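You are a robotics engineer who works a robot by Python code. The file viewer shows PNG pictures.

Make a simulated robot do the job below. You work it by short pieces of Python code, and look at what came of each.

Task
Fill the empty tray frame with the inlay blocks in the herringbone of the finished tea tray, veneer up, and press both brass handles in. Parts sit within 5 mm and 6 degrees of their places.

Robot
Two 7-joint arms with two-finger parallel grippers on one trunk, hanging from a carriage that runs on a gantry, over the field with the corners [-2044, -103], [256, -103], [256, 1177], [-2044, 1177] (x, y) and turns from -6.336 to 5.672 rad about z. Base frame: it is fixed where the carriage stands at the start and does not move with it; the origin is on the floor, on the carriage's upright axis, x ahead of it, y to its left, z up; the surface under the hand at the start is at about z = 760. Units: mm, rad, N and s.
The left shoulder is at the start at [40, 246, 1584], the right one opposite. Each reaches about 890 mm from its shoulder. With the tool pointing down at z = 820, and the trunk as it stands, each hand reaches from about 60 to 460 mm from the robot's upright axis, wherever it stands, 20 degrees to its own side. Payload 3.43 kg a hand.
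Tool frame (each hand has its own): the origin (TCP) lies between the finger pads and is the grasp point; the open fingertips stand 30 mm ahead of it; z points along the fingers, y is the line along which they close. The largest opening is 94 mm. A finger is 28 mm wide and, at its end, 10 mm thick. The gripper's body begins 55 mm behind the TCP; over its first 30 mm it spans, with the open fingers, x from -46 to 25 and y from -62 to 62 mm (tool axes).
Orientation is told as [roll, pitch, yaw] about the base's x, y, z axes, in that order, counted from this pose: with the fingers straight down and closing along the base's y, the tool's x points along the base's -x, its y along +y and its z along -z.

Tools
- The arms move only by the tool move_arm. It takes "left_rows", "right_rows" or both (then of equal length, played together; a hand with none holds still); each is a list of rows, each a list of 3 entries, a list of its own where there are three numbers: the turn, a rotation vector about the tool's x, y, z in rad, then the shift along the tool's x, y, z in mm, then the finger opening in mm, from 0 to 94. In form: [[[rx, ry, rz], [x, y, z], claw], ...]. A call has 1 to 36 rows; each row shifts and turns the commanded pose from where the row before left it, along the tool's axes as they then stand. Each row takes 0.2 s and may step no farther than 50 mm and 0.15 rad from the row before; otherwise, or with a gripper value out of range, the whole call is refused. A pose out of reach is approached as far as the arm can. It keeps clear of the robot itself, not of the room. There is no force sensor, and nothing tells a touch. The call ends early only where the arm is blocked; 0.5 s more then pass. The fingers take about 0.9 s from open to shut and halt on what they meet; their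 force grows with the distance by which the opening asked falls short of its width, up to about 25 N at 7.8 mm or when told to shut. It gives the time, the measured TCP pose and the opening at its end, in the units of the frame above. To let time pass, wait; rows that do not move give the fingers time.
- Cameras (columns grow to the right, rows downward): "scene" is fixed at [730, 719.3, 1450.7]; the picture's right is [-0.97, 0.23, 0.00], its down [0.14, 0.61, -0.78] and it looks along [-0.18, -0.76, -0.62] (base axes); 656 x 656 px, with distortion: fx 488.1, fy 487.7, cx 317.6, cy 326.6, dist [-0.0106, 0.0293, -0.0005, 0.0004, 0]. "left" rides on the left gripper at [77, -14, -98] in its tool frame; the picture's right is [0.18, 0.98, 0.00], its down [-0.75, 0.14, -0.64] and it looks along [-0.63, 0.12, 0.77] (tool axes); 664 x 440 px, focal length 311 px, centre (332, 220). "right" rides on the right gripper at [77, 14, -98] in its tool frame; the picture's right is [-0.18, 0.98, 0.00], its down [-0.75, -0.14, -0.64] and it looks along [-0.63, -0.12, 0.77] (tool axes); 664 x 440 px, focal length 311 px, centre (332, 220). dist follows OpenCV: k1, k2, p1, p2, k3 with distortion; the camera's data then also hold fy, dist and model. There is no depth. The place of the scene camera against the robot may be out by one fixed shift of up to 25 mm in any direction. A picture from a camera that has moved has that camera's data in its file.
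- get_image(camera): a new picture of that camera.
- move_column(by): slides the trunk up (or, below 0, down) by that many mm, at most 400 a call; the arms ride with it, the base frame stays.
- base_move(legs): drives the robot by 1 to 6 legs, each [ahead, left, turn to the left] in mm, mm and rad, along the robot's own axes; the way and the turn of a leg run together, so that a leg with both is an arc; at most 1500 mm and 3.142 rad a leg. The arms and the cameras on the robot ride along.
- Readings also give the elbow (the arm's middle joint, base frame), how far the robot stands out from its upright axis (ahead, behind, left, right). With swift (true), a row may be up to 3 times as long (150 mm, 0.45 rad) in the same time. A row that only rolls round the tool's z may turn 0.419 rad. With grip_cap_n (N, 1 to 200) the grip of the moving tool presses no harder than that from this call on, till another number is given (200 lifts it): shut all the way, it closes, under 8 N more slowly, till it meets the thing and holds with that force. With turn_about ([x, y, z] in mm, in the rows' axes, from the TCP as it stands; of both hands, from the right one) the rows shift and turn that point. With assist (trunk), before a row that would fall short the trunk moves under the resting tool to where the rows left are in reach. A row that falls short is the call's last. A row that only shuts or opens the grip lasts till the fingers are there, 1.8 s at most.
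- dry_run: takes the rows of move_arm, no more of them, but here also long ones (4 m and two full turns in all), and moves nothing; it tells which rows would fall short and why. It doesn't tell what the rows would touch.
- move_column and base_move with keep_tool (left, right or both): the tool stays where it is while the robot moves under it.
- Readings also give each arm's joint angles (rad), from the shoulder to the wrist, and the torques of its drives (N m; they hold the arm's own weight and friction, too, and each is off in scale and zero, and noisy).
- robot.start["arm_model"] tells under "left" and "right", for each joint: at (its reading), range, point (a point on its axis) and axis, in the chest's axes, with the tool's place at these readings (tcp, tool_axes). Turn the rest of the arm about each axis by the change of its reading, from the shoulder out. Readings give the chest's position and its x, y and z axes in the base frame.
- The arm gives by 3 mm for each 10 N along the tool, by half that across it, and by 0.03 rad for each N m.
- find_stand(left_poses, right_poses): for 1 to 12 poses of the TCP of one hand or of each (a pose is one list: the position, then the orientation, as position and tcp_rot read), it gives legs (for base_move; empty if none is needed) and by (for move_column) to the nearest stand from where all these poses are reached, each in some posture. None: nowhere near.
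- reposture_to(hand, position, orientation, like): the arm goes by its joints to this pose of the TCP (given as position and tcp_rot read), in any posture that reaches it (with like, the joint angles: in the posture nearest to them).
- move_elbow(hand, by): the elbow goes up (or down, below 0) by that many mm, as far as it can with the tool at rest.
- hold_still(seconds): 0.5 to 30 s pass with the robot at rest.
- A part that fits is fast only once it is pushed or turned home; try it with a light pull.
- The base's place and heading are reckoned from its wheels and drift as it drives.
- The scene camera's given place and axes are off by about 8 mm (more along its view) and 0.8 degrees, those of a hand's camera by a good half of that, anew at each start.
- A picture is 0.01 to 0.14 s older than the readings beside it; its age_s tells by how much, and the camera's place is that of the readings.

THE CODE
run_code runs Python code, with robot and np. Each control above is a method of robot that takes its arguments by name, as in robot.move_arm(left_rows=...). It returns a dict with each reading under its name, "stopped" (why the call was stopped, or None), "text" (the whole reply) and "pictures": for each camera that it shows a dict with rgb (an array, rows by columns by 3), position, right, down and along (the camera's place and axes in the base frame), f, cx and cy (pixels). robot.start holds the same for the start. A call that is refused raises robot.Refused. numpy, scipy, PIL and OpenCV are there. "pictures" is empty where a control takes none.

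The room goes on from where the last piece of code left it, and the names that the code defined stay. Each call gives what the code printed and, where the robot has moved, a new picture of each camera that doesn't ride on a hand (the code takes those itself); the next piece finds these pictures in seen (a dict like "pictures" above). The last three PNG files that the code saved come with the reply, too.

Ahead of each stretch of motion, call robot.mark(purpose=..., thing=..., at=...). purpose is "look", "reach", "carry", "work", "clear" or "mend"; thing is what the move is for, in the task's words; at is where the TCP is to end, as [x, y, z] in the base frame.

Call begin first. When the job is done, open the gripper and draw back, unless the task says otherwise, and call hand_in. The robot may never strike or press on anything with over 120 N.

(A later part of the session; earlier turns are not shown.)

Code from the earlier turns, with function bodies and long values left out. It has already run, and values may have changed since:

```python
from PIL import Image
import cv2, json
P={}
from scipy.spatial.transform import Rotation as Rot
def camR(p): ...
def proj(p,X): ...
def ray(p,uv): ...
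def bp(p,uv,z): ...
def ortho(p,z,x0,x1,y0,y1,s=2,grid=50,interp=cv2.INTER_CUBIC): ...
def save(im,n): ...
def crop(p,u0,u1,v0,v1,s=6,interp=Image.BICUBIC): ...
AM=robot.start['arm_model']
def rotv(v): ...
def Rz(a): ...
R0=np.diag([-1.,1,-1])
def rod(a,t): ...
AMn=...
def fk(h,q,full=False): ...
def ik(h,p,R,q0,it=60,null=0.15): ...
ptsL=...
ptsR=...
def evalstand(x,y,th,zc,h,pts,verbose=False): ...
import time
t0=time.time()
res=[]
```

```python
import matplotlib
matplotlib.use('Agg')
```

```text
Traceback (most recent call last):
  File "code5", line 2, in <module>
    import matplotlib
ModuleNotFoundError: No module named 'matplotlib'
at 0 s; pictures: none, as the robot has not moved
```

```python
t0=time.time()
gx=np.arange(-200,801,50); gy=np.arange(-400,1001,50)
maps={}
seeds=[AMn['left']['at'],np.array([0.8,0.6,0,1.2,0,-2.0,0]),np.array([0.3,0.8,0.9,1.2,0,-1.5,0])]
for dz in (400,500,600):
    M=np.full((len(gx),len(gy)),-1.)
    for i,x in enumerate(gx):
        for j,y in enumerate(gy):
            if np.linalg.norm([x-40,y-246,dz-190])>720: continue
            for s in seeds:
                q,err,marg=ik('left',np.array([x,y,-dz]),R0,s,it=30)
                if err<2: M[i,j]=max(M[i,j],marg)
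                if M[i,j]>0.15: break
    maps[dz]=M
    print(dz,time.time()-t0)
    print('     '+''.join('%4d'%(y/10) for y in gy))
    for i in range(len(gx)-1,-1,-1): print('%4d '%gx[i]+''.join('   .' if m<0 else '%4d'%(m*100) for m in M[i]))
```

```text
75  80  85  90  95 100
 800    .   .   .   .   .   .   .   .   .   .   .   .   .   .   .   .   .   .   .   .   .   .   .   .   .   .   .   .   .
 750    .   .   .   .   .   .   .   .   .   .   .   .   .   .   .   .   .   .   .   .   .   .   .   .   .   .   .   .   .
 700    .   .   .   .   .   .   .   .   .   .   .  27  34  40  44  31   .   .   .   .   .   .   .   .   .   .   .   .   .
 650    .   .   .   .   .   .   .   .   9  16  22  29  29  28  29  31  34  40  47   .   .   .   .   .   .   .   .   .   .
 600    .   .   .   .   .   .   .   5  12  20  21  18  17  17  17  19  21  25  30  37  44   .   .   .   .   .   .   .   .
 550    .   .   .   .   .   .   0   9  17  15  12  10   9   9  10  11  12  15  19  24  31  43   .   .   .   .   .   .   .
 500    .   .   .   .   .   .   6  14  11   8   6   5   4   4   4   5   6   8  11  15  21  29  41   .   .   .   .   .   .
 450    .   .   .   .   .   2  12   8   5   3   1   0   0   0   0   1   2   3   6   9  14  20  29  43   .   .   .   .   .
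 400    .   .   .   .   .   8   7   4   1   0   .   .   .   .   .   .   .   0   2   5   8  14  21  31  46   .   .   .   .
 350    .   .   .   .   1   8   4   1   .   .   .   .   .   .   .   .   .   .   0   1   5   9  15  24  36   .   .   .   .
 300    .   .   .   .   6   5   1   .   .   .   .   0   0   1   0   0   .   .   .   0   2   6  11  18  29  47   .   .   .
 250    .   .   .   .   7   2   0   .   .   .   1   3   5   6   5   3   1   .   .   .   0   3   8  14  24  38   .   .   .
 200    .   .   .   0   5   1   .   .   .   1   5   1   .   .   .   2   4   0   .   .   .   1   6  12  20  33   .   .   .
 150    .   .   .   2   3   0   .   .   0   4   1   .   .   .   .   .   2   3   0   .   .   0   4  10  18  29  42   .   .
 100    .   .   .   4   3   0   .   .   1   5   .   .   .   .   .   .   .   5   0   .   .   0   3   9  16  27  47   .   .
  50    .   .   .   4   2   0   .   .   1   4   .   .   .   .   .   .   .   4   1   .   .   0   3   8  16  27  45   .   .
   0    .   .   .   4   2   .   .   .   0   4   .   .   .   .   .   .   .   0   0   .   .   0   3   8  16  27  45   .   .
 -50    .   .   .   3   3   0   .   .   .   3   .   .   .   .   .   .   0   4   .   .   .   0   4   9  17  28  48   .   .
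-100    .   .   .   1   4   0   .   .   .   .   4   .   .   .   .   .   5   1   .   .   .   1   5  11  19  31  29   .   .
-150    .   .   .   .   5   0   .   .   .   .   .   0   .   .   .   .   0   .   .   .   0   2   7  13  22  36   .   .   .
-200    .   .   .   .   8   2   .   .   .   .   .   .   .   .   .   .   .   .   .   .   1   4  10  16  27  43   .   .   .
500 15.604442596435547
      -40 -35 -30 -25 -20 -15 -10  -5   0   5  10  15  20  25  30  35  40  45  50  55  60  65  70  75  80  85  90  95 100
 800    .   .   .   .   .   .   .   .   .   .   .   .   .   .   .   .   .   .   .   .   .   .   .   .   .   .   .   .   .
 750    .   .   .   .   .   .   .   .   .   .   .   .   .   .   .   .   .   .   .   .   .   .   .   .   .   .   .   .   .
 700    .   .   .   .   .   .   .   .   .   .   .   .   .   .   .   .   .   .   .   .   .   .   .   .   .   .   .   .   .
 650    .   .   .   .   .   .   .   .   .   .  21  28  34  40  46  49  27   .   .   .   .   .   .   .   .   .   .   .   .
 600    .   .   .   .   .   .   .   .  13  18  25  30  35  40  44  46  49  54  54   .   .   .   .   .   .   .   .   .   .
 550    .   .   .   .   .   .   0  10  16  22  28  33  36  35  36  37  39  42  46  53  45   .   .   .   .   .   .   .   .
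 500    .   .   .   .   .   .   7  15  21  27  32  31  30  30  30  31  32  35  38  42  49  57   .   .   .   .   .   .   .
 450    .   .   .   .   .   2  12  20  27  30  28  27  27  27  27  28  29  30  32  35  40  48  57   .   .   .   .   .   .
 400    .   .   .   .   .   7  17  27  28  27  26  26  26  26  26  26  26  27  29  31  35  40  49  47   .   .   .   .   .
 350    .   .   .   .   1  14  24  28  26  26  26  26  27  27  27  27  26  26  27  28  31  35  42  53   .   .   .   .   .
 300    .   .   .   .   7  20  28  26  26  26  28  29  30  30  30  29  27  27  26  27  29  32  37  46  57   .   .   .   .
 250    .   .   .   .  12  26  27  26  27  28  31  33  32  31  33  26  22  22  26  26  27  30  34  41  53   .   .   .   .
 200    .   .   .   2  17  28  26  26  28  31  32  27  24  23  24  16  12  13  18  26  26  28  32  38  48  38   .   .   .
 150    .   .   .   5  20  27  26  27  30  34  26  21  17  16  13   2   1   3  10  21  26  27  31  36  45  55   .   .   .
 100    .   .   .   7  23  27  26  28  31  30  22  16  14  13   .   .   .   .   4  16  26  27  30  35  43  58   .   .   .
  50    .   .   .   8  24  27  26  28  32  29  21  15  12   .   .   .   .   .   1  16  26  27  30  35  43  57   .   .   .
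   0    .   .   .   8  23  27  26  28  31  30  22  15  14   .   .   .   .   .   6  20  26  27  30  35  43  57   .   .   .
 -50    .   .   .   6  21  27  26  27  30  33  25   4  14   .   .   .   .   2  13  17  26  27  30  36  44  59   .   .   .
-100    .   .   .   4  18  28  26  26  28  31  31   0   9   .   .   .   4  13  22  22  26  28  31  37  46  47   .   .   .
-150    .   .   .   0  14  28  26  25  26  27  29   2   6   .   .   .   4   8  17  25  26  29  33  40  50   .   .   .   .
-200    .   .   .   .   9  22  27  25  25  25  18  10   5   .   1   1   7  17  25  26  27  31  36  44  47   .   .   .   .
600 21.291876316070557
      -40 -35 -30 -25 -20 -15 -10  -5   0   5  10  15  20  25  30  35  40  45  50  55  60  65  70  75  80  85  90  95 100
 800    .   .   .   .   .   .   .   .   .   .   .   .   .   .   .   .   .   .   .   .   .   .   .   .   .   .   .   .   .
 750    .   .   .   .   .   .   .   .   .   .   .   .   .   .   .   .   .   .   .   .   .   .   .   .   .   .   .   .   .
 700    .   .   .   .   .   .   .   .   .   .   .   .   .   .   .   .   .   .   .   .   .   .   .   .   .   .   .   .   .
 650    .   .   .   .   .   .   .   .   .   .   .   .   .   .   .   .   .   .   .   .   .   .   .   .   .   .   .   .   .
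 600    .   .   .   .   .   .   .   .   .   .   .  28  35  41  41  25   .   .   .   .   .   .   .   .   .   .   .   .   .
 550    .   .   .   .   .   .   .   .  12  19  26  31  36  40  45  50  55  58  24   .   .   .   .   .   .   .   .   .   .
 500    .   .   .   .   .   .   .  12  17  24  30  34  37  40  43  46  51  57  65  56   .   .   .   .   .   .   .   .   .
 450    .   .   .   .   .   .  10  15  23  29  34  36  38  40  41  43  46  51  58  67  65   .   .   .   .   .   .   .   .
 400    .   .   .   .   .   5  18  22  29  35  38  40  40  39  39  39  41  45  51  59  66  65   .   .   .   .   .   .   .
 350    .   .   .   .   .  13  19  29  36  41  44  44  42  39  36  35  35  38  44  52  60  67  57   .   .   .   .   .   .
 300    .   .   .   .   4  16  26  36  44  49  51  49  45  39  33  29  28  31  36  45  55  62  70  32   .   .   .   .   .
 250    .   .   .   .   9  20  33  43  52  56  58  56  49  39  29  22  20  22  28  37  48  59  65  60   .   .   .   .   .
 200    .   .   .   .  14  26  39  51  56  58  62  58  53  39  24  19  14  16  20  30  42  55  62  72   .   .   .   .   .
 150    .   .   .   0  15  31  44  55  57  61  58  53  41  35  21  12   4   7  15  24  36  51  60  68  36   .   .   .   .
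 100    .   .   .   2  18  34  48  56  59  62  55  49  30  22  23   6   .   .   9  19  33  47  59  67  48   .   .   .   .
  50    .   .   .   3  20  35  50  56  60  61  54  48  23  11  14  10   .   .   5  16  31  46  59  66  52   .   .   .   .
   0    .   .   .   2  20  35  50  56  60  63  57  48  17   .   7  11   .   .   5  17  31  46  59  66  50   .   .   .   .
 -50    .   .   .   1  18  34  48  56  59  53  47  41  10  14   0   8   .   .   8  20  33  48  60  67  42   .   .   .   .
-100    .   .   .   .  16  30  43  50  42  32  41  35   7   .   .   2   4   8  15  25  38  51  61  70  14   .   .   .   .
-150    .   .   .   .  11  26  38  38  29  23  39  26   6   .   .   .   9  19  22  32  43  53  58  60   .   .   .   .   .
-200    .   .   .   .   6  21  33  28  21  23  39  19   5   .   .   .   2  15  21  29  38  44  48  47   .   .   .   .   .
at 0 s; pictures: none, as the robot has not moved
```

```python
def rodB(a,t):
    K=np.array([[0,-a[2],a[1]],[a[2],0,-a[0]],[-a[1],a[0],0]]); return np.eye(3)+np.sin(t)[:,None,None]*K+(1-np.cos(t))[:,None,None]*(K@K)
def fkB(h,Q):
    m=AMn[h]; n=len(Q); R=np.tile(np.eye(3),(n,1,1)); t=np.zeros((n,3)); pts=[];axs=[]
    for i in range(7):
        pts.append(R@m['pt'][i]+t); axs.append(R@m['ax'][i])
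        Ri=rodB(m['ax'][i],Q[:,i]-m['at'][i]); ti=m['pt'][i]-Ri@m['pt'][i]
        t=np.einsum('nij,nj->ni',R,ti)+t; R=R@Ri
    return R@m['tcp']+t,R@m['R'],np.stack(pts,1),np.stack(axs,1)
def ikB(h,Pp,R,q0,it=60):
    m=AMn[h]; Q=np.tile(np.array(q0,float),(len(Pp),1)); lo,hi=m['rng'].T
    for k in range(it):
        pp,RR,pts,axs=fkB(h,Q)
        e=np.c_[(Pp-pp)/300,Rot.from_matrix(R@RR.transpose(0,2,1)).as_rotvec()]
        J=np.concatenate([np.cross(axs,pp[:,None]-pts)/300,axs],2).transpose(0,2,1)
        Ji=J.transpose(0,2,1)@np.linalg.inv(J@J.transpose(0,2,1)+2e-4*np.eye(6))
        g=np.exp(-(Q-lo)/0.15)-np.exp(-(hi-Q)/0.15); g[:,6]=0; g/=np.abs(g).sum(1,keepdims=True)+1e-9
        N=np.eye(7)-Ji@J
        dq=np.einsum('nij,nj->ni',Ji,e)+(0.25 if k<it-6 else 0)*np.einsum('nij,nj->ni',N,g)
        dq*=np.minimum(1,0.25/np.maximum(np.abs(dq).max(1),1e-9))[:,None]
        Q=Q+dq; Q[:,:6]=np.clip(Q[:,:6],lo[:6],hi[:6])
    pp,RR,pts,axs=fkB(h,Q)
    err=np.linalg.norm(Pp-pp,axis=1)+300*np.linalg.norm(Rot.from_matrix(R@RR.transpose(0,2,1)).as_rotvec(),axis=1)
    mm=np.minimum(Q-lo,hi-Q)[:,:6]
    return Q,err,mm,pts
gx=np.arange(-100,751,25); gy=np.arange(-350,951,25)
GX,GY=np.meshgrid(gx,gy,indexing='ij')
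from scipy.interpolate import RegularGridInterpolator as RGI
maps={}
for dz in (440,470,500,530,560):
    Pp=np.c_[GX.ravel(),GY.ravel(),np.full(GX.size,-dz)]
    Q,err,mm,pts=ikB('left',Pp,R0,AMn['left']['at'])
    M=np.where(err<2,mm.min(1),-0.3).reshape(GX.shape); maps[dz]=RGI((gx,gy),M,bounds_error=False,fill_value=-0.3)
    if dz==500:
        W=mm.argmin(1).reshape(GX.shape)+1
        print('     '+''.join('%5d'%(y/10) for y in gy[::2]))
        for i in range(len(gx)-1,-1,-2): print('%4d '%gx[i]+''.join('    .' if m<0 else '%3d/%d'%(m*100,w) for m,w in zip(M[i,::2],W[i,::2])))
picks=np.array([(880,125),(1000,100),(860,50),(940,50),(1025,35),(840,-50),(1005,-60),(828,-125),(1035,-140),(280,90),(280,5),(165,-60),(300,-70),(145,-205),(290,-215),(335,-345),(420,-190)])
places=np.array([(445,65),(440,20),(440,-70),(480,50),(555,0),(612,65),(645,50),(665,10),(680,-70),(555,-80)])
res=[]
for th in np.arange(-1.9,-0.5,0.05):
  for y in range(-50,350,10):
    for dz in maps:
        c=(np.vstack([picks,places])-[254,y])@Rz(th)[:2,:2]
        m=maps[dz](c); res.append((m.min(),round(th,2),y,dz,m))
res.sort(key=lambda r:-r[0])
for r in res[:8]: print(round(r[0],2),r[1:4],(r[4]*100).astype(int))
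```

```text
-35  -30  -25  -20  -15  -10   -5    0    5   10   15   20   25   30   35   40   45   50   55   60   65   70   75   80   85   90   95
 750     .    .    .    .    .    .    .    .    .    .    .    .    .    .    .    .    .    .    .    .    .    .    .    .    .    .    .
 700     .    .    .    .    .    .    .    .    .    .    .    .    .    .    .    .    .    .    .    .    .    .    .    .    .    .    .
 650     .    .    .    .    .    .    .    .    . 23/2 33/2 40/2 46/2 50/2 48/4 27/4    .    .    .    .    .    .    .    .    .    .    .
 600     .    .    .    .    .    .    . 16/2 25/2 30/2 34/2 38/2 43/2 45/6 48/6 52/6 57/6 54/4    .    .    .    .    .    .    .    .    .
 550     .    .    .    .    .  1/2 12/2 18/2 24/2 28/2 33/2 36/6 35/6 36/6 37/6 39/6 42/6 48/6 56/6 46/4    .    .    .    .    .    .    .
 500     .    .    .    .    .  7/2 15/2 21/2 27/2 32/6 31/6 30/6 30/6 30/6 31/6 32/6 35/6 38/6 43/6 52/6 57/4    .    .    .    .    .    .
 450     .    .    .    .  2/2 12/2 20/2 27/2 29/6 28/6 27/6 27/6 27/6 27/6 27/6 28/6 30/6 32/6 35/6 41/6 50/6 58/4    .    .    .    .    .
 400     .    .    .    .  7/2 18/2 27/2 28/6 27/6 26/6 26/6 26/6 26/6 26/6 26/6 26/6 27/6 29/6 31/6 35/6 41/6 52/6 48/4    .    .    .    .
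 350     .    .    .  2/2 14/2 24/2 28/6 26/6 26/6 26/6 26/6 27/6 27/6 26/6 26/6 25/6 26/6 27/6 28/6 31/6 35/6 43/6 55/6    .    .    .    .
 300     .    .    .  7/2 20/2 28/6 26/6 26/6 26/6 28/6 29/6 30/6 30/6 29/6 27/6 26/6 25/6 26/6 27/6 29/6 32/6 37/6 48/6 58/4    .    .    .
 250     .    .    . 12/2 26/2 27/6 26/6 27/6 28/6 31/6 33/6 33/4 32/4 33/6 30/6 27/6 25/6 25/6 26/6 27/6 30/6 34/6 42/6 55/6    .    .    .
 200     .    .  2/2 17/2 28/6 26/6 26/6 28/6 31/6 32/4 27/4 24/4 23/4 26/4 31/4 30/6 26/6 25/6 26/6 26/6 28/6 32/6 38/6 50/6 39/4    .    .
 150     .    .  5/2 20/2 27/6 26/6 27/6 30/6 34/4 26/4 21/4 18/4 17/4 20/4 25/4 24/2 25/2 25/6 25/6 26/6 27/6 31/6 36/6 46/6 56/4    .    .
 100     .    .  8/2 23/2 27/6 26/6 28/6 31/6 30/4 22/4 16/4 13/4  8/1    .  6/2 11/2 16/2 20/2 21/2 26/6 27/6 30/6 35/6 44/6 58/6    .    .
  50     .    .  8/2 24/2 27/6 26/6 28/6 32/6 29/4 21/4 15/4 12/4    .    .    .    .  7/2 12/2 16/2 26/6 27/6 30/6 35/6 43/6 57/6    .    .
   0     .    .  8/2 23/2 27/6 26/6 28/6 31/6 30/4 22/4 16/4 15/4    .    .    .    .  0/2  2/2 14/2 26/6 27/6 30/6 35/6 43/6 57/6    .    .
 -50     .    .  6/2 22/2 27/6 26/6 27/6 30/6 33/4 26/4 21/4 19/4    .    .    .    .    .  4/2 18/2 26/6 27/6 30/6 36/6 44/6 59/6    .    .
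-100     .    .  4/2 19/2 27/6 26/6 26/6 28/6 31/6 32/4 27/4 25/5    .    .    .  1/2  5/2 12/2 23/2 26/6 28/6 31/6 37/6 47/6 47/4    .    .
0.18 (np.float64(-1.7), 240, 500) [27 36 26 30 42 27 46 29 37 33 30 26 27 19 28 33 26 17 23 31 18 28 18 22
 28 25 29]
0.17 (np.float64(-1.65), 230, 500) [26 35 26 30 42 27 45 29 27 33 29 27 27 17 28 30 26 17 23 31 18 28 21 24
 28 25 29]
0.17 (np.float64(-1.65), 220, 500) [26 35 26 30 41 27 44 29 35 32 30 26 27 18 28 30 26 16 22 32 17 27 17 22
 29 25 30]
0.16 (np.float64(-1.6), 210, 500) [26 35 26 30 41 27 44 29 44 33 30 27 27 16 28 28 26 17 22 32 17 27 20 24
 29 26 30]
0.16 (np.float64(-1.6), 200, 500) [26 35 26 30 40 27 43 28 51 33 30 26 28 17 27 29 26 16 21 32 16 25 17 22
 29 26 31]
0.16 (np.float64(-1.65), 240, 500) [26 36 26 30 42 27 46 29 20 33 29 27 27 16 29 31 26 19 25 30 19 30 24 26
 28 25 28]
0.16 (np.float64(-1.75), 250, 500) [27 36 26 31 43 27 46 29 15 33 30 26 27 21 28 35 26 17 22 31 18 29 15 20
 26 25 28]
0.16 (np.float64(-1.55), 180, 500) [26 34 26 29 40 26 41 28 56 34 30 26 28 16 27 27 26 15 20 33 15 24 16 21
 29 26 31]
at 0 s; pictures: none, as the robot has not moved
```

```python
import pickle
LOG=[]
def pose_of(r,h):
    return np.array(r[h+'_position'],float), Rot.from_euler('xyz',r[h+'_tcp_rot']).as_matrix()@R0
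def snap(c,tag=''):
    r=robot.get_image(camera=c); p=dict(r['pictures'][c]); p['cam']=c; p['tag']=tag; p['idx']=len(LOG)
    p['read']={k:v for k,v in r.items() if k not in('pictures','text')}
    LOG.append(p); return p
for c in ['scene','left','right']: p=snap(c,'start')
print(p['read'])
th=-1.62; tgt=np.array([250,205.])
ch=np.linalg.norm(tgt); a=np.arctan2(tgt[1],tgt[0])-th/2; L=ch*(th/2)/np.sin(th/2)
leg=[float(L*np.cos(a)),float(L*np.sin(a)),th]; print(leg)
end=tgt+Rz(th)[:2,:2]@[505,238]
robot.mark(purpose='reach',thing='inlay blocks',at=[float(end[0]),float(end[1]),1102])
r=robot.base_move(legs=[leg]); print(r['text'])
```

```text
{'stopped': None, 'taken': ''}
[26.723581548159657, 360.57433686949093, -1.62]
t: 4.4
left_position: [463.0, -311.3, 1102.9]
left_tcp_rot: [-0.001, 0.0, -1.629]
left_gripper_width: 94.0
left_joint angles: [0.218, 0.003, -0.031, 1.529, 0.056, -1.747, -0.024]
left_joint torques: [11.52, -0.96, 0.36, 7.57, -0.1, -0.1, -0.01]
left_elbow: [490.5, 47.1, 1257.7]
right_position: [35.5, -252.3, 1061.3]
right_tcp_rot: [0.001, 0.0, -1.631]
right_gripper_width: 94.2
right_joint angles: [0.12, -0.016, -0.129, 1.534, 0.005, -1.655, 0.124]
right_joint torques: [13.03, -1.1, 0.2, 8.81, 0.03, 0.03, 0.02]
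right_elbow: [10.5, 106.0, 1253.4]
trunk travel left (down, up): [-737.0, 44.0]
robot x, y, heading: [256.4, 203.0, -1.626]
stands out: [551.0, 94.0, 304.0, 304.0]
chest position: [254.2, 206.2, 1583.6]
chest axes: [[-0.059, -0.9983, -0.0001], [0.9983, -0.059, -0.0001], [0.0001, -0.0001, 1.0]]
cut short: leg 1
at 4 s; pictures: scene
```

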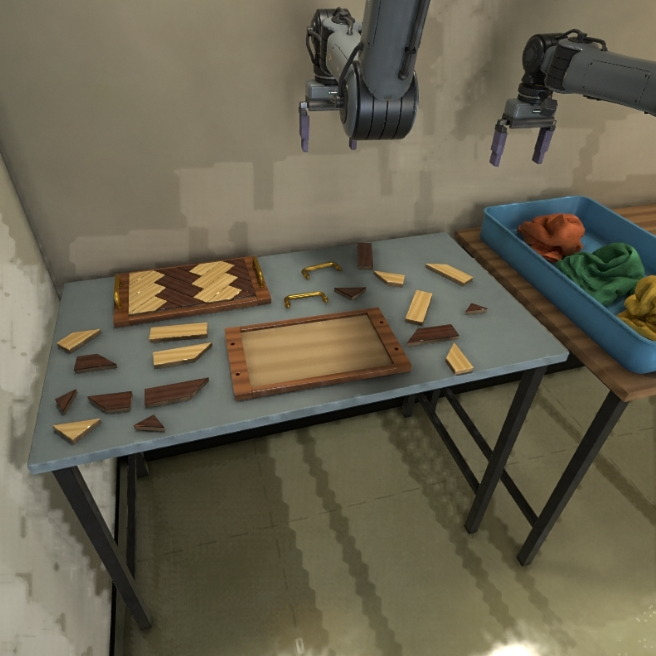

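```python
r_base=r
S1=snap('scene','stand'); L1=snap('left','stand'); R1=snap('right','stand')
print(robot.get_image(camera='left').keys())
for p in (L1,R1): print({k:v for k,v in p.items() if k!='rgb'})
save(ortho(S1,770,50,1150,-480,160,1.6),'s.png')
save(np.vstack([L1['rgb'],R1['rgb']]),'l.png')
d=robot.dry_run(left_rows=[[[0,0,1.0],[50,0,0],60],[[0,0,0],[50,0,0],60]])
print(d)
```

```text
dict_keys(['stopped', 'text', 'taken', 'pictures'])
{'position': array([ 452.2, -233.2, 1199.8]), 'right': array([9.921e-01, 1.254e-01, 4.000e-04]), 'down': array([ 0.0958, -0.7598,  0.643 ]), 'along': array([ 0.081 , -0.6378, -0.7659]), 'f': 311.1, 'cx': 332.0, 'cy': 220.0, 'age_s': 0.02, 'cam': 'left', 'tag': 'stand', 'idx': 4, 'read': {'stopped': None, 'taken': ''}}
{'position': array([  53.3, -178. , 1160.8]), 'right': array([ 0.9702, -0.2426, -0.0011]), 'down': array([-0.1852, -0.744 ,  0.642 ]), 'along': array([-0.1566, -0.6227, -0.7667]), 'f': 311.1, 'cx': 332.0, 'cy': 220.0, 'age_s': 0.047, 'cam': 'right', 'tag': 'stand', 'idx': 5, 'read': {'stopped': None, 'taken': ''}}
{'stopped': None, 'text': "left hand would fall short: row 1, 2 (row 1: the arm would meet the robot's body; short by 37.0 mm and 0.75 rad; another posture of the arm reaches the last pose; with assist the robot looks for a place from which the rows are in reach)", 'left hand would fall short': "row 1, 2 (row 1: the arm would meet the robot's body; short by 37.0 mm and 0.75 rad; another posture of the arm reaches the last pose; with assist the robot looks for a place from which the rows are in reach)", 'pictures': {}}
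at 4 s; pictures: scene, s.png, l.png
```

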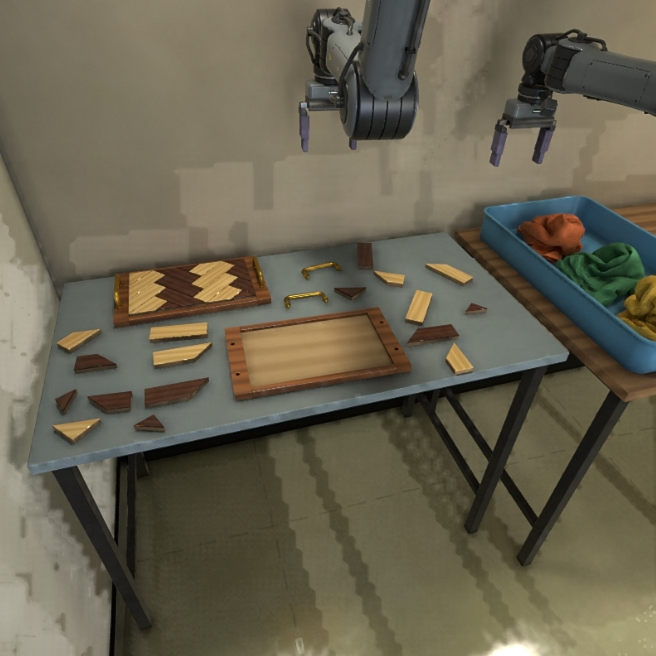

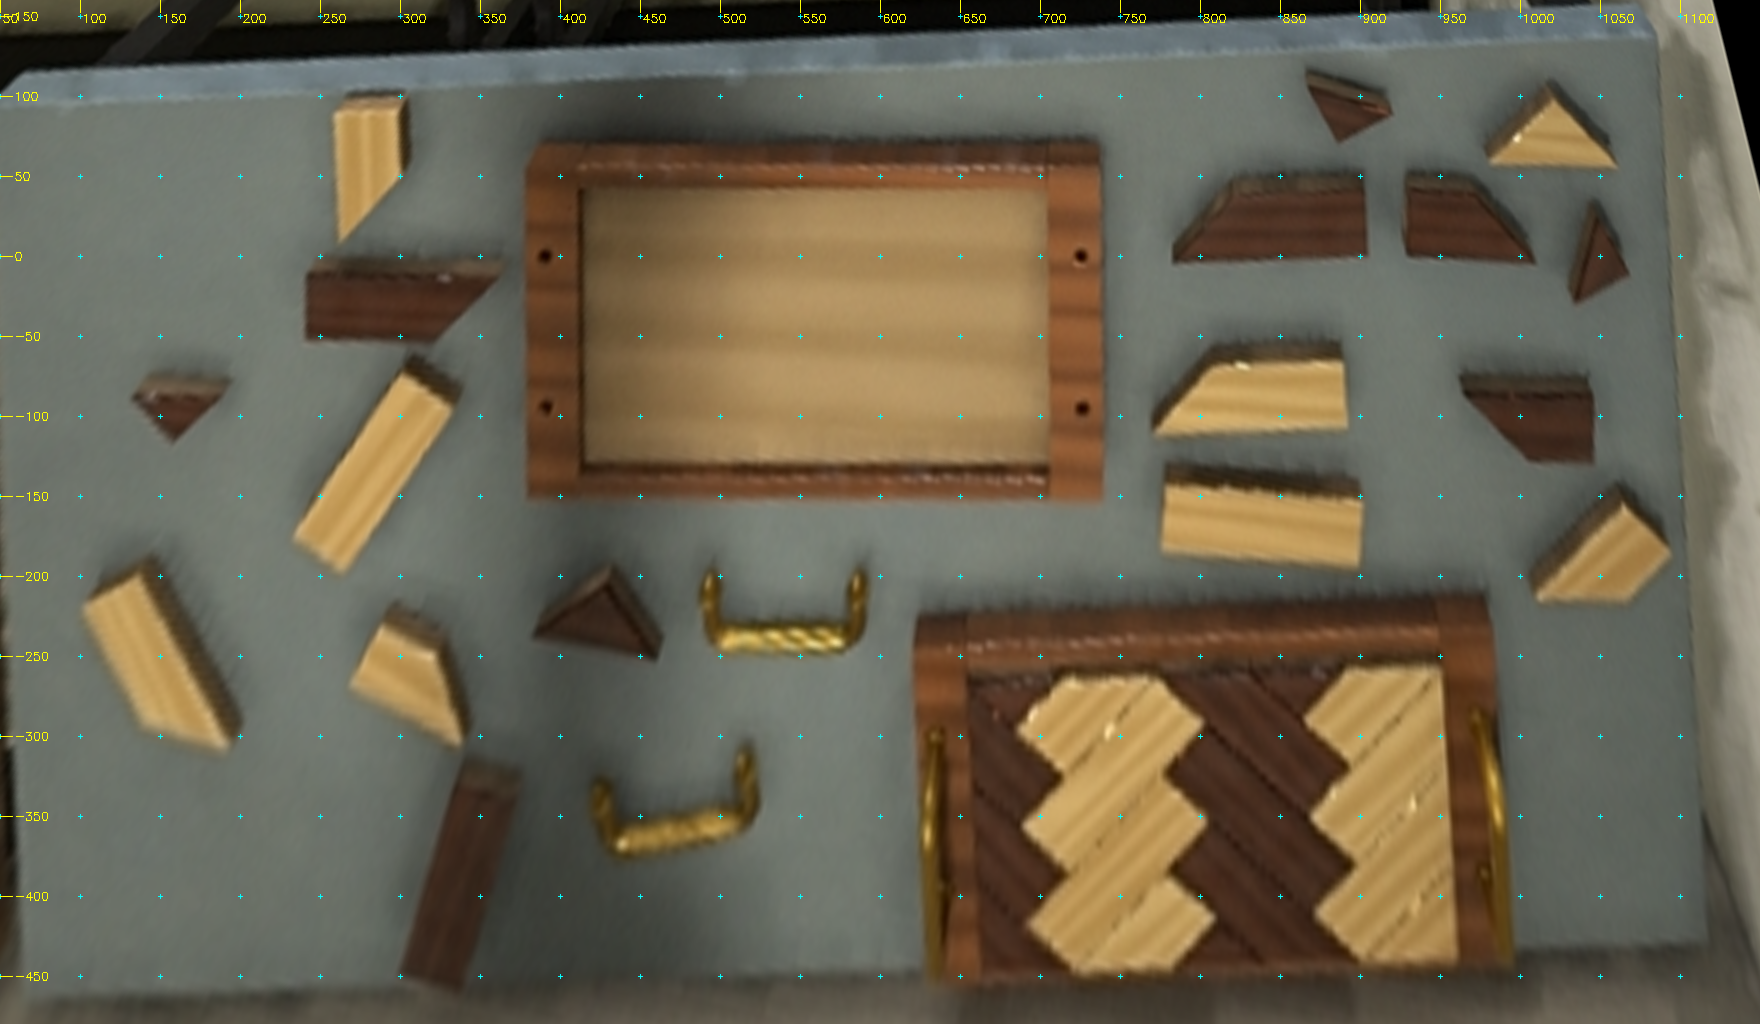

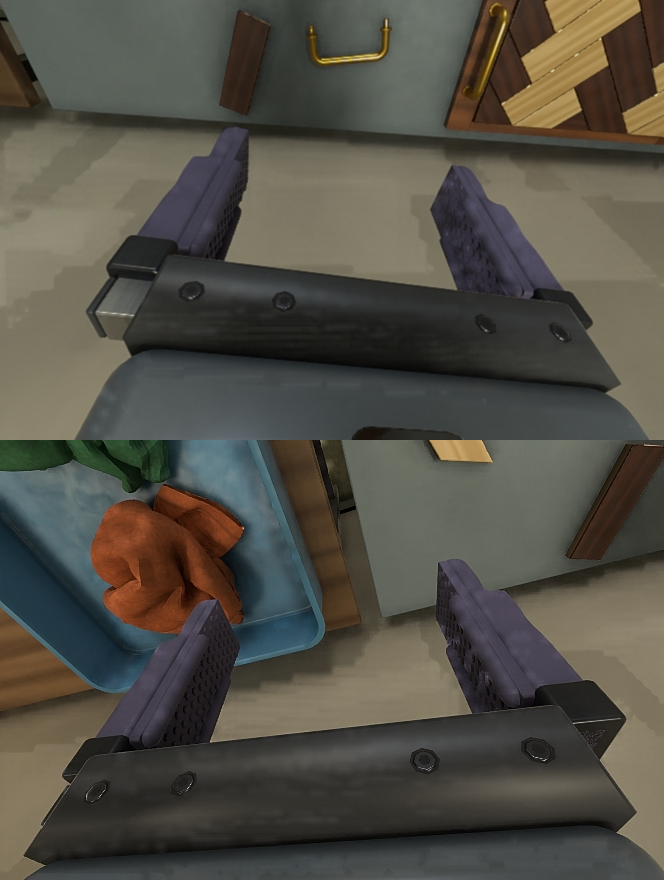

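```python
print(P['left']['position'],LOG[1]['position'])
def dr(rows,h='left'):
    try: return robot.dry_run(**{h+'_rows':rows})['text']
    except robot.Refused as e: return 'REFUSED '+str(e)
for sh in ([0,0,0],[0,0,40],[0,0,100],[100,0,100],[50,0,0]):
  for a in (-2.9,-1.0,1.0,2.9):
    print(sh,a,dr([[[0,0,0],sh,94],[[0,0,a],[0,0,0],94]])[:130])
```

```text
[ 427.2  225.8 1200.4] [ 427.2  225.8 1200.4]
[0, 0, 0] -2.9 every row is in reach
[0, 0, 0] -1.0 every row is in reach
[0, 0, 0] 1.0 every row is in reach
[0, 0, 0] 2.9 every row is in reach
[0, 0, 40] -2.9 every row is in reach
[0, 0, 40] -1.0 every row is in reach
[0, 0, 40] 1.0 every row is in reach
[0, 0, 40] 2.9 every row is in reach
[0, 0, 100] -2.9 every row is in reach
[0, 0, 100] -1.0 every row is in reach
[0, 0, 100] 1.0 every row is in reach
[0, 0, 100] 2.9 every row is in reach
[100, 0, 100] -2.9 every row is in reach
[100, 0, 100] -1.0 every row is in reach
[100, 0, 100] 1.0 every row is in reach
[100, 0, 100] 2.9 every row is in reach
[50, 0, 0] -2.9 every row is in reach
[50, 0, 0] -1.0 every row is in reach
[50, 0, 0] 1.0 left hand would fall short: row 2 (row 2: the arm would meet the robot's body; short by 0.0 mm and 0.855 rad; another posture of t
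[50, 0, 0] 2.9 left hand would fall short: row 2 (row 2: the arm would meet the robot's body; short by 0.0 mm and 2.758 rad; another posture of t
at 4 s; pictures: scene
```

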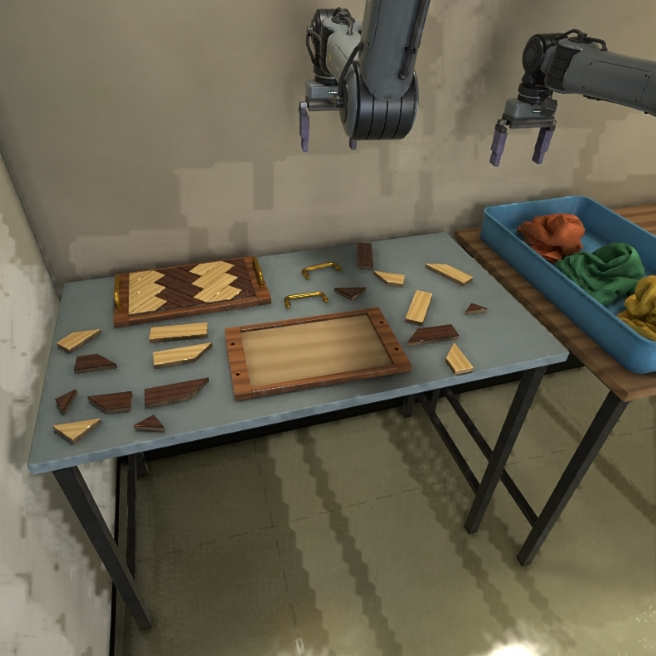

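```python
print(dr([[[0,0,-1.57],[-300,0,0],94]]))
print(dr([[[0,0,0],[-300,0,0],94]]))
print(dr([[[0,0,-1.57],[0,0,0],94],[[0,0,0],[-300,0,0],94]]))
def Rdown(psi): return Rz(psi)@R0
def rows_from(poses,start,grip):
    rows=[]; p0,Ra=start
    for i,(p,R) in enumerate(poses):
        rows.append([[float(v) for v in Rot.from_matrix(Ra.T@R).as_rotvec()],[float(v) for v in Ra.T@(np.asarray(p,float)-p0)],float(grip[i] if np.ndim(grip) else grip)])
        p0,Ra=np.asarray(p,float),R
    return rows
HEAD=-1.629; BASE=np.array([255.,205.,0])
startL=(BASE+Rz(HEAD)@[504.6,239.2,1102.1],Rdown(HEAD)); print(startL[0])
for zc in (1330,1360):
  print('chest',zc)
  for pt in np.vstack([picks,places]):
    out=[]
    for z in (797,850):
        p=np.array([pt[0],pt[1],z+1584-zc])
        mid=np.array([startL[0][0],startL[0][1],p[2]])
        ps=[(mid,Rdown(HEAD)),(mid,Rdown(HEAD+1.2)),(p,Rdown(HEAD+1.2)),(p,Rdown(HEAD)),(p,Rdown(HEAD-1.2))]
        t=dr(rows_from(ps,startL,60)); out.append('ok' if 'every row' in t else t[27:110])
    print(pt,out)
```

```text
left hand would fall short: row 1 (row 1: the arm is stretched; short by 125.0 mm and 0.663 rad; no clear posture reaches the last pose from here; with assist the robot looks for a place from which the rows are in reach)
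left hand would fall short: row 1 (row 1: the arm is stretched; short by 125.0 mm and 0.0 rad; no clear posture reaches the last pose from here; with assist the robot looks for a place from which the rows are in reach)
every row is in reach
[ 464.44195541 -312.659992   1102.1       ]
chest 1330
[880 125] ['ok', " row 3, 4, 5 (row 3: the arm would meet the robot's body; short by 172.0 mm and 0.0"]
[1000  100] ['ok', 'ok']
[860  50] ['ok', " row 3, 4, 5 (row 3: the arm would meet the robot's body; short by 71.0 mm and 0.0 "]
[940  50] ['ok', " row 4, 5 (row 4: the arm would meet the robot's body; short by 0.0 mm and 1.152 ra"]
[1025   35] ['ok', 'ok']
[840 -50] ['ok', " row 4, 5 (row 4: the arm would meet the robot's body; short by 0.0 mm and 1.065 ra"]
[1005  -60] ['ok', 'ok']
[ 828 -125] ['ok', " row 4, 5 (row 4: the arm would meet the robot's body; short by 0.0 mm and 0.785 ra"]
[1035 -140] ['ok', 'ok']
[280  90] ['ok', 'ok']
[280   5] ['ok', 'ok']
[165 -60] ['ok', " row 5 (row 5: the arm would meet the robot's body; short by 0.0 mm and 0.192 rad; "]
[300 -70] ['ok', " row 5 (row 5: the arm would meet the robot's body; short by 0.0 mm and 0.559 rad; "]
[ 145 -205] [" row 3 (row 3: the arm would meet the robot's body; short by 48.0 mm and 0.0 rad; a", " row 3, 4, 5 (row 3: the arm would meet the robot's body; short by 41.0 mm and 0.0 "]
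[ 290 -215] ['ok', " row 5 (row 5: the arm would meet the robot's body; short by 0.0 mm and 0.628 rad; "]
[ 335 -345] ['ok', 'ok']
[ 420 -190] ['ok', " row 5 (row 5: the arm would meet the robot's body; short by 0.0 mm and 1.047 rad; "]
[445  65] ['ok', 'ok']
[440  20] ['ok', 'ok']
[440 -70] ['ok', 'ok']
[480  50] ['ok', 'ok']
[555   0] ['ok', 'ok']
[612  65] [" row 3, 4, 5 (row 3: the arm would meet the robot's body; short by 55.0 mm and 0.0 ", 'ok']
[645  50] [" row 3, 4, 5 (row 3: the arm would meet the robot's body; short by 45.0 mm and 0.0 ", 'ok']
[665  10] ['ok', 'ok']
[680 -70] ['ok', " row 4, 5 (row 4: the arm would meet the robot's body; short by 0.0 mm and 0.785 ra"]
[555 -80] ['ok', 'ok']
chest 1360
[880 125] ['ok', 'ok']
[1000  100] ['ok', 'ok']
[860  50] ['ok', 'ok']
[940  50] ['ok', 'ok']
[1025   35] ['ok', 'ok']
[840 -50] ['ok', 'ok']
[1005  -60] ['ok', 'ok']
[ 828 -125] ['ok', 'ok']
[1035 -140] [' row 3, 4, 5 (row 3: the arm is stretched; short by 19.0 mm and 0.0 rad; the last p', 'ok']
[280  90] ['ok', 'ok']
[280   5] ['ok', 'ok']
[165 -60] ['ok', 'ok']
[300 -70] ['ok', 'ok']
[ 145 -205] [" row 3 (row 3: the arm would meet the robot's body; short by 36.0 mm and 0.0 rad; a", " row 3, 4, 5 (row 3: the arm would meet the robot's body; short by 49.0 mm and 0.0 "]
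[ 290 -215] ['ok', 'ok']
[ 335 -345] ['ok', 'ok']
[ 420 -190] ['ok', 'ok']
[445  65] ['ok', 'ok']
[440  20] ['ok', 'ok']
[440 -70] ['ok', 'ok']
[480  50] ['ok', 'ok']
[555   0] ['ok', 'ok']
[612  65] ['ok', " row 3, 4, 5 (row 3: the arm would meet the robot's body; short by 11.0 mm and 0.0 "]
[645  50] [" row 3, 4, 5 (row 3: the arm would meet the robot's body; short by 112.0 mm and 0.0", 'ok']
[665  10] [" row 3, 4, 5 (row 3: the arm would meet the robot's body; short by 60.0 mm and 0.0 ", 'ok']
[680 -70] ['ok', 'ok']
[555 -80] ['ok', 'ok']
at 4 s; pictures: scene
```

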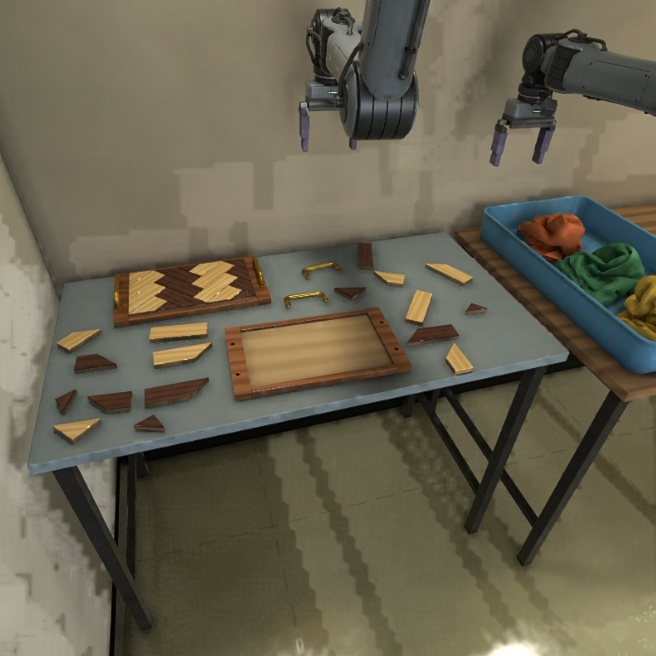

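```python
def tri(ps,uvs):
    A=np.zeros((3,3)); b=np.zeros(3)
    for p,uv in zip(ps,uvs):
        d=ray(p,uv)[0]; M=np.eye(3)-np.outer(d,d); A+=M; b+=M@p['position']
    return np.linalg.solve(A,b)
print('bin corner',tri([S1,R1],[(485,209),(322,196)]))
def dense(wps,rad=25):
    # wps: list of (p,R,grip); straight pieces with rounded corners
    def lerp(a,b,t):
        return (a[0]+(b[0]-a[0])*t, a[1]@rotv(Rot.from_matrix(a[1].T@b[1]).as_rotvec()*t), a[2]+(b[2]-a[2])*t)
    def ln(a,b): return max(np.linalg.norm(b[0]-a[0]),300*np.linalg.norm(Rot.from_matrix(a[1].T@b[1]).as_rotvec()),1e-6)
    wps=[(np.asarray(w[0],float),w[1],float(w[2])) for w in wps]
    out=[wps[0]]; cur=wps[0]
    for i in range(1,len(wps)):
        if i<len(wps)-1:
            ri=rad[i-1] if np.ndim(rad) else rad
            r1,r2=(ri if np.ndim(ri) else (ri,ri))
            a=lerp(wps[i],wps[i-1],min(0.5,r1/ln(wps[i],wps[i-1]))); b=lerp(wps[i],wps[i+1],min(0.5,r2/ln(wps[i],wps[i+1])))
            out+=[lerp(cur,a,t) for t in np.linspace(0,1,30)[1:]]
            out+=[lerp(lerp(a,wps[i],t),lerp(wps[i],b,t),t) for t in np.linspace(0,1,20)[1:]]; cur=b
        else: out+=[lerp(cur,wps[i],t) for t in np.linspace(0,1,30)[1:]]
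    return out,lerp
def plan(wps,rad=25,v=46,w=0.144,v0=14,v1=10,acc=14,n=None):
    D,lerp=dense(wps,rad)
    ds=np.array([max(np.linalg.norm(b[0]-a[0]),v/w*np.linalg.norm(Rot.from_matrix(a[1].T@b[1]).as_rotvec()),1e-6) for a,b in zip(D[:-1],D[1:])])
    S=np.r_[0,np.cumsum(ds)]; L=S[-1]
    def steps(n): return np.minimum(v,np.minimum(v0+acc*np.arange(n),v1+acc*np.arange(n)[::-1]))
    if n is None:
        n=1
        while steps(n).sum()<L: n+=1
    st=np.cumsum(steps(n)); st=st/st[-1]*L; out=[]
    for s in st:
        k=min(np.searchsorted(S,s,side='right')-1,len(ds)-1); out.append(lerp(D[k],D[k+1],min(1,(s-S[k])/ds[k])))
    return out
CMD={'left':(BASE+Rz(HEAD)@[504.6,239.2,1102.1],Rdown(HEAD),94.),'right':(BASE+Rz(HEAD)@[471.2,-190.6,1061.0],Rdown(HEAD),94.)}
def torows(h,path): return rows_from([(a[0],a[1]) for a in path],CMD[h][:2],[a[2] for a in path])
READ=[]
def check(h,path):
    rows=torows(h,path); return dr(rows,h) if len(rows)<=36 else 'TOO LONG %d'%len(rows)
def run(left=None,right=None,quiet=False,**kw):
    paths={h:p for h,p in (('left',left),('right',right)) if p is not None}
    n=max(len(p) for p in paths.values())
    paths={h:list(p)+[p[-1]]*(n-len(p)) for h,p in paths.items()}
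    a={h+'_rows':torows(h,p) for h,p in paths.items()}
    if n<=36:
        t=robot.dry_run(**a)['text']
        if 'every row' not in t: raise RuntimeError(t)
    r=robot.move_arm(**a,**kw)
    for h,p in paths.items(): CMD[h]=p[-1]
    READ.append((dict(CMD),r)); globals()['last']=r
    extra={k:v for k,v in r.items() if k not in r_base or k=='stopped'}
    for h in paths:
        p,R=pose_of(r,h)
        if not quiet: print(h,'t',r['t'],'n',n,'cmd',CMD[h][0].round(1),'d',(p-CMD[h][0]).round(1),'drot',Rot.from_matrix(R@CMD[h][1].T).as_rotvec().round(3),'w',r[h+'_gripper_width'],'q',r[h+'_joint angles'],'chest',r['chest position'],{k:v for k,v in extra.items() if v})
    return r
def snap(c,tag=''):
    r=robot.get_image(camera=c); p=dict(r['pictures'][c]); p['cam']=c; p['tag']=tag; p['idx']=len(LOG)
    p['read']={k:v for k,v in last.items() if k not in('pictures','text')}; p['cmd']=dict(CMD)
    LOG.append(p); return p
last=r_base
for p in LOG[3:6]: p['read']={k:v for k,v in r_base.items() if k not in('pictures','text')}; p['cmd']=dict(CMD)
for p in LOG[0:3]: p['read']={k:v for k,v in robot.start.items() if k not in('pictures','text')}
pl=plan([CMD['left'],([418,-192,1100],Rdown(np.radians(-192)),58)])
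Rp=Rz(HEAD)@rotv([0,-0.5,0])@R0
pr=plan([CMD['right'],(BASE+Rz(HEAD)@[400,-380,1584-370],Rp,94)],n=len(pl))
print(len(pl),pr[-1][0],Rp[:,2]); print(robot.dry_run(left_rows=torows('left',pl),right_rows=torows('right',pr))['text'])
```

```text
bin corner [  -4.81836861 -383.5307702   867.33662116]
15 [-147.62485138 -172.21774753 1214.        ] [-0.02788857 -0.4786137  -0.87758256]
left hand would fall short: row 4, 5, 6, 7, 8, 9, 10, 11, 12, 13 (row 4: the arm would meet the robot's body; short by 10.0 mm and 0.122 rad; another posture of the arm reaches the last pose; with assist the robot looks for a place from which the rows are in reach)
at 4 s; pictures: scene
```

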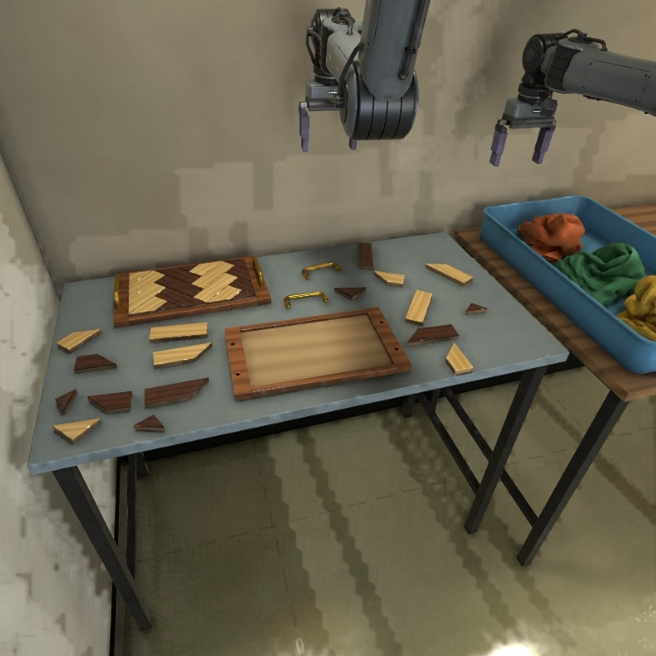

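```python
pl=plan([CMD['left'],([456,-290,1082],Rdown(np.radians(-110)),88),([418,-192,1082],Rdown(np.radians(-192)),58)])
pr=plan([CMD['right'],(BASE+Rz(HEAD)@[400,-380,1584-370],Rp,94)],n=len(pl))
robot.mark(purpose='reach',thing='inlay block (big dark triangle)',at=[418,-192,797])
r=run(pl,pr)
L2=snap('left','over A4 high'); S2=snap('scene')
print(L2['position'],CMD['left'][0]+CMD['left'][1]@[77,-14,-98])
save(crop(L2,0,664,0,440,2),'l.png')
save(ortho(L2,770,50,550,-450,150,2),'o.png')
```

```text
left t 9.1 n 15 cmd [ 418. -192. 1082.] d [-1.2  1.9  0.3] drot [-0.006 -0.002 -0.002] w 58.8 q [-0.098, -0.119, 0.054, 1.827, -0.668, -1.758, -1.129] chest [254.4, 206.1, 1583.1] {"left joints allow a turn about the tool's z of": [0.873, -5.411], "right joints allow a turn about the tool's z of": [4.363, -0.524]}
right t 9.1 n 15 cmd [-147.6 -172.2 1214. ] d [-1.5  1.7 -1. ] drot [ 0.002  0.003 -0.003] w 94.2 q [-0.073, -0.147, 0.335, 2.215, 0.803, -1.655, -1.161] chest [254.4, 206.1, 1583.1] {"left joints allow a turn about the tool's z of": [0.873, -5.411], "right joints allow a turn about the tool's z of": [4.363, -0.524]}
[ 492.7 -191.3 1179.8] [ 496.22812893 -194.31513378 1180.        ]
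at 9 s; pictures: scene, l.png, o.png
```

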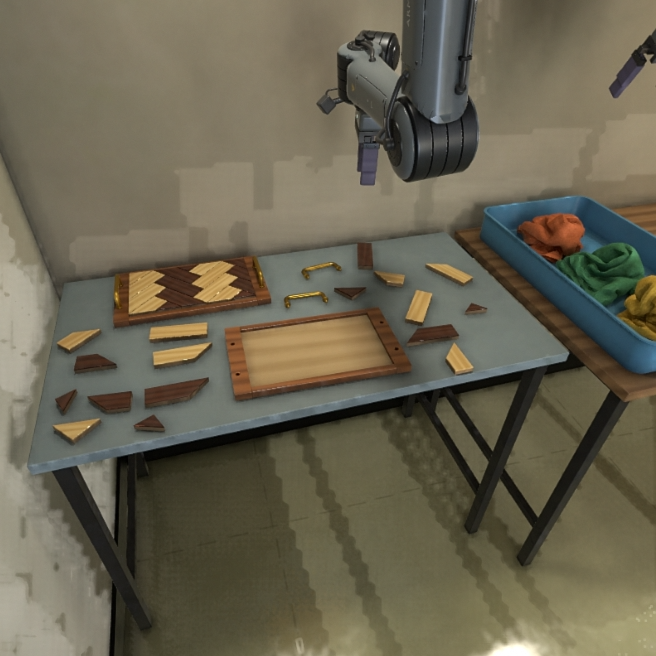

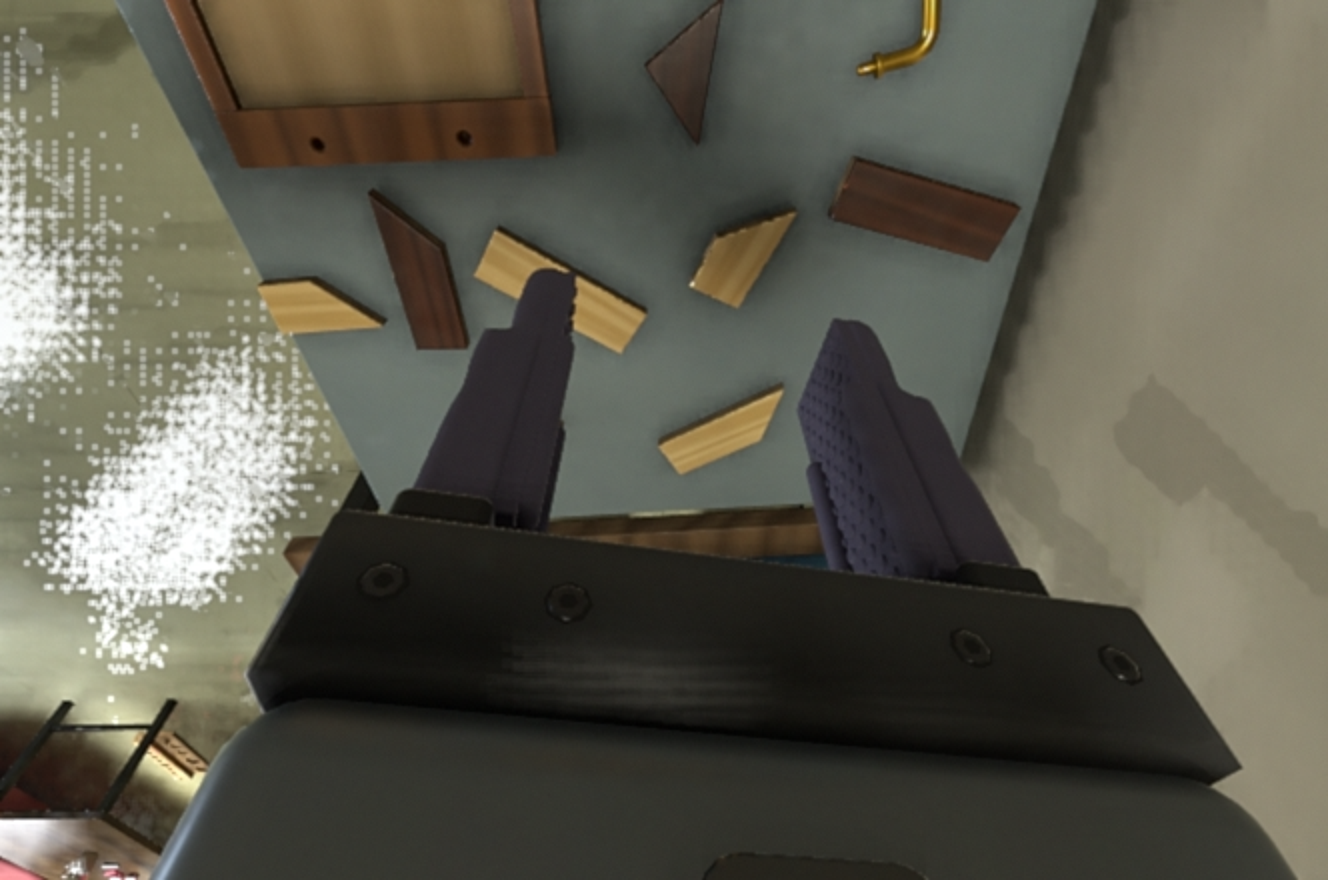

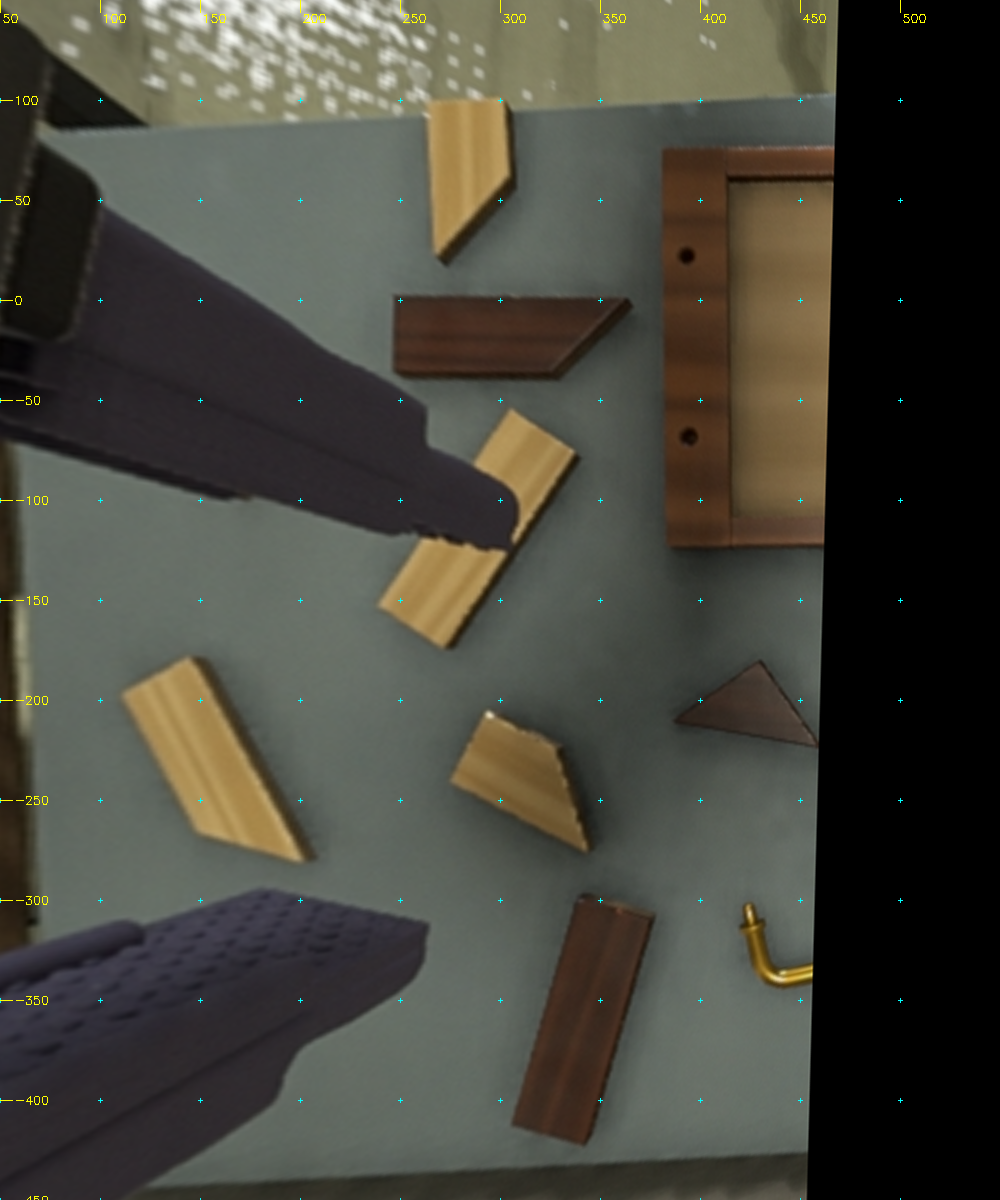

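```python
def column(by,**kw):
    r=robot.move_column(by=by,**kw); globals()['last']=r
    for h in CMD:
        if kw.get('keep_tool') in (h,'both'): continue
        CMD[h]=(CMD[h][0]+[0,0,by],CMD[h][1],CMD[h][2])
    READ.append((dict(CMD),r)); print(r['text']); return r
r=column(-238)
L3=snap('left','over A4 low')
print(L3['position'],CMD['left'][0]+CMD['left'][1]@[77,-14,-98])
save(crop(L3,0,664,0,440,2),'l.png')
save(ortho(L3,770,200,500,-400,0,3),'o.png')
```

```text
t: 12.5
left_position: [417.8, -190.8, 844.1]
left_tcp_rot: [0.005, 0.003, 2.931]
left_gripper_width: 58.8
left_joint angles: [-0.094, -0.126, 0.068, 1.824, -0.703, -1.759, -1.108]
left_joint torques: [6.9, -2.22, -1.14, 7.0, -0.05, -0.07, 0.04]
left_elbow: [457.1, 158.0, 1010.3]
right_position: [-148.6, -171.2, 977.5]
right_tcp_rot: [-0.003, -0.498, -1.631]
right_gripper_width: 94.2
right_joint angles: [-0.072, -0.155, 0.346, 2.217, 0.777, -1.653, -1.148]
right_joint torques: [7.58, 1.17, -0.33, 7.88, -0.45, 0.39, -0.08]
right_elbow: [50.0, 172.5, 1010.4]
trunk travel left (down, up): [-499.0, 282.0]
robot x, y, heading: [256.5, 203.0, -1.626]
stands out: [440.0, 94.0, 310.0, 442.0]
chest position: [253.9, 206.2, 1345.4]
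chest axes: [[-0.0591, -0.9983, 0.0001], [0.9983, -0.0591, 0.0002], [-0.0002, 0.0001, 1.0]]
[ 494.7 -190.8  943.4] [ 496.22812893 -194.31513378  942.        ]
at 13 s; pictures: scene, l.png, o.png
```

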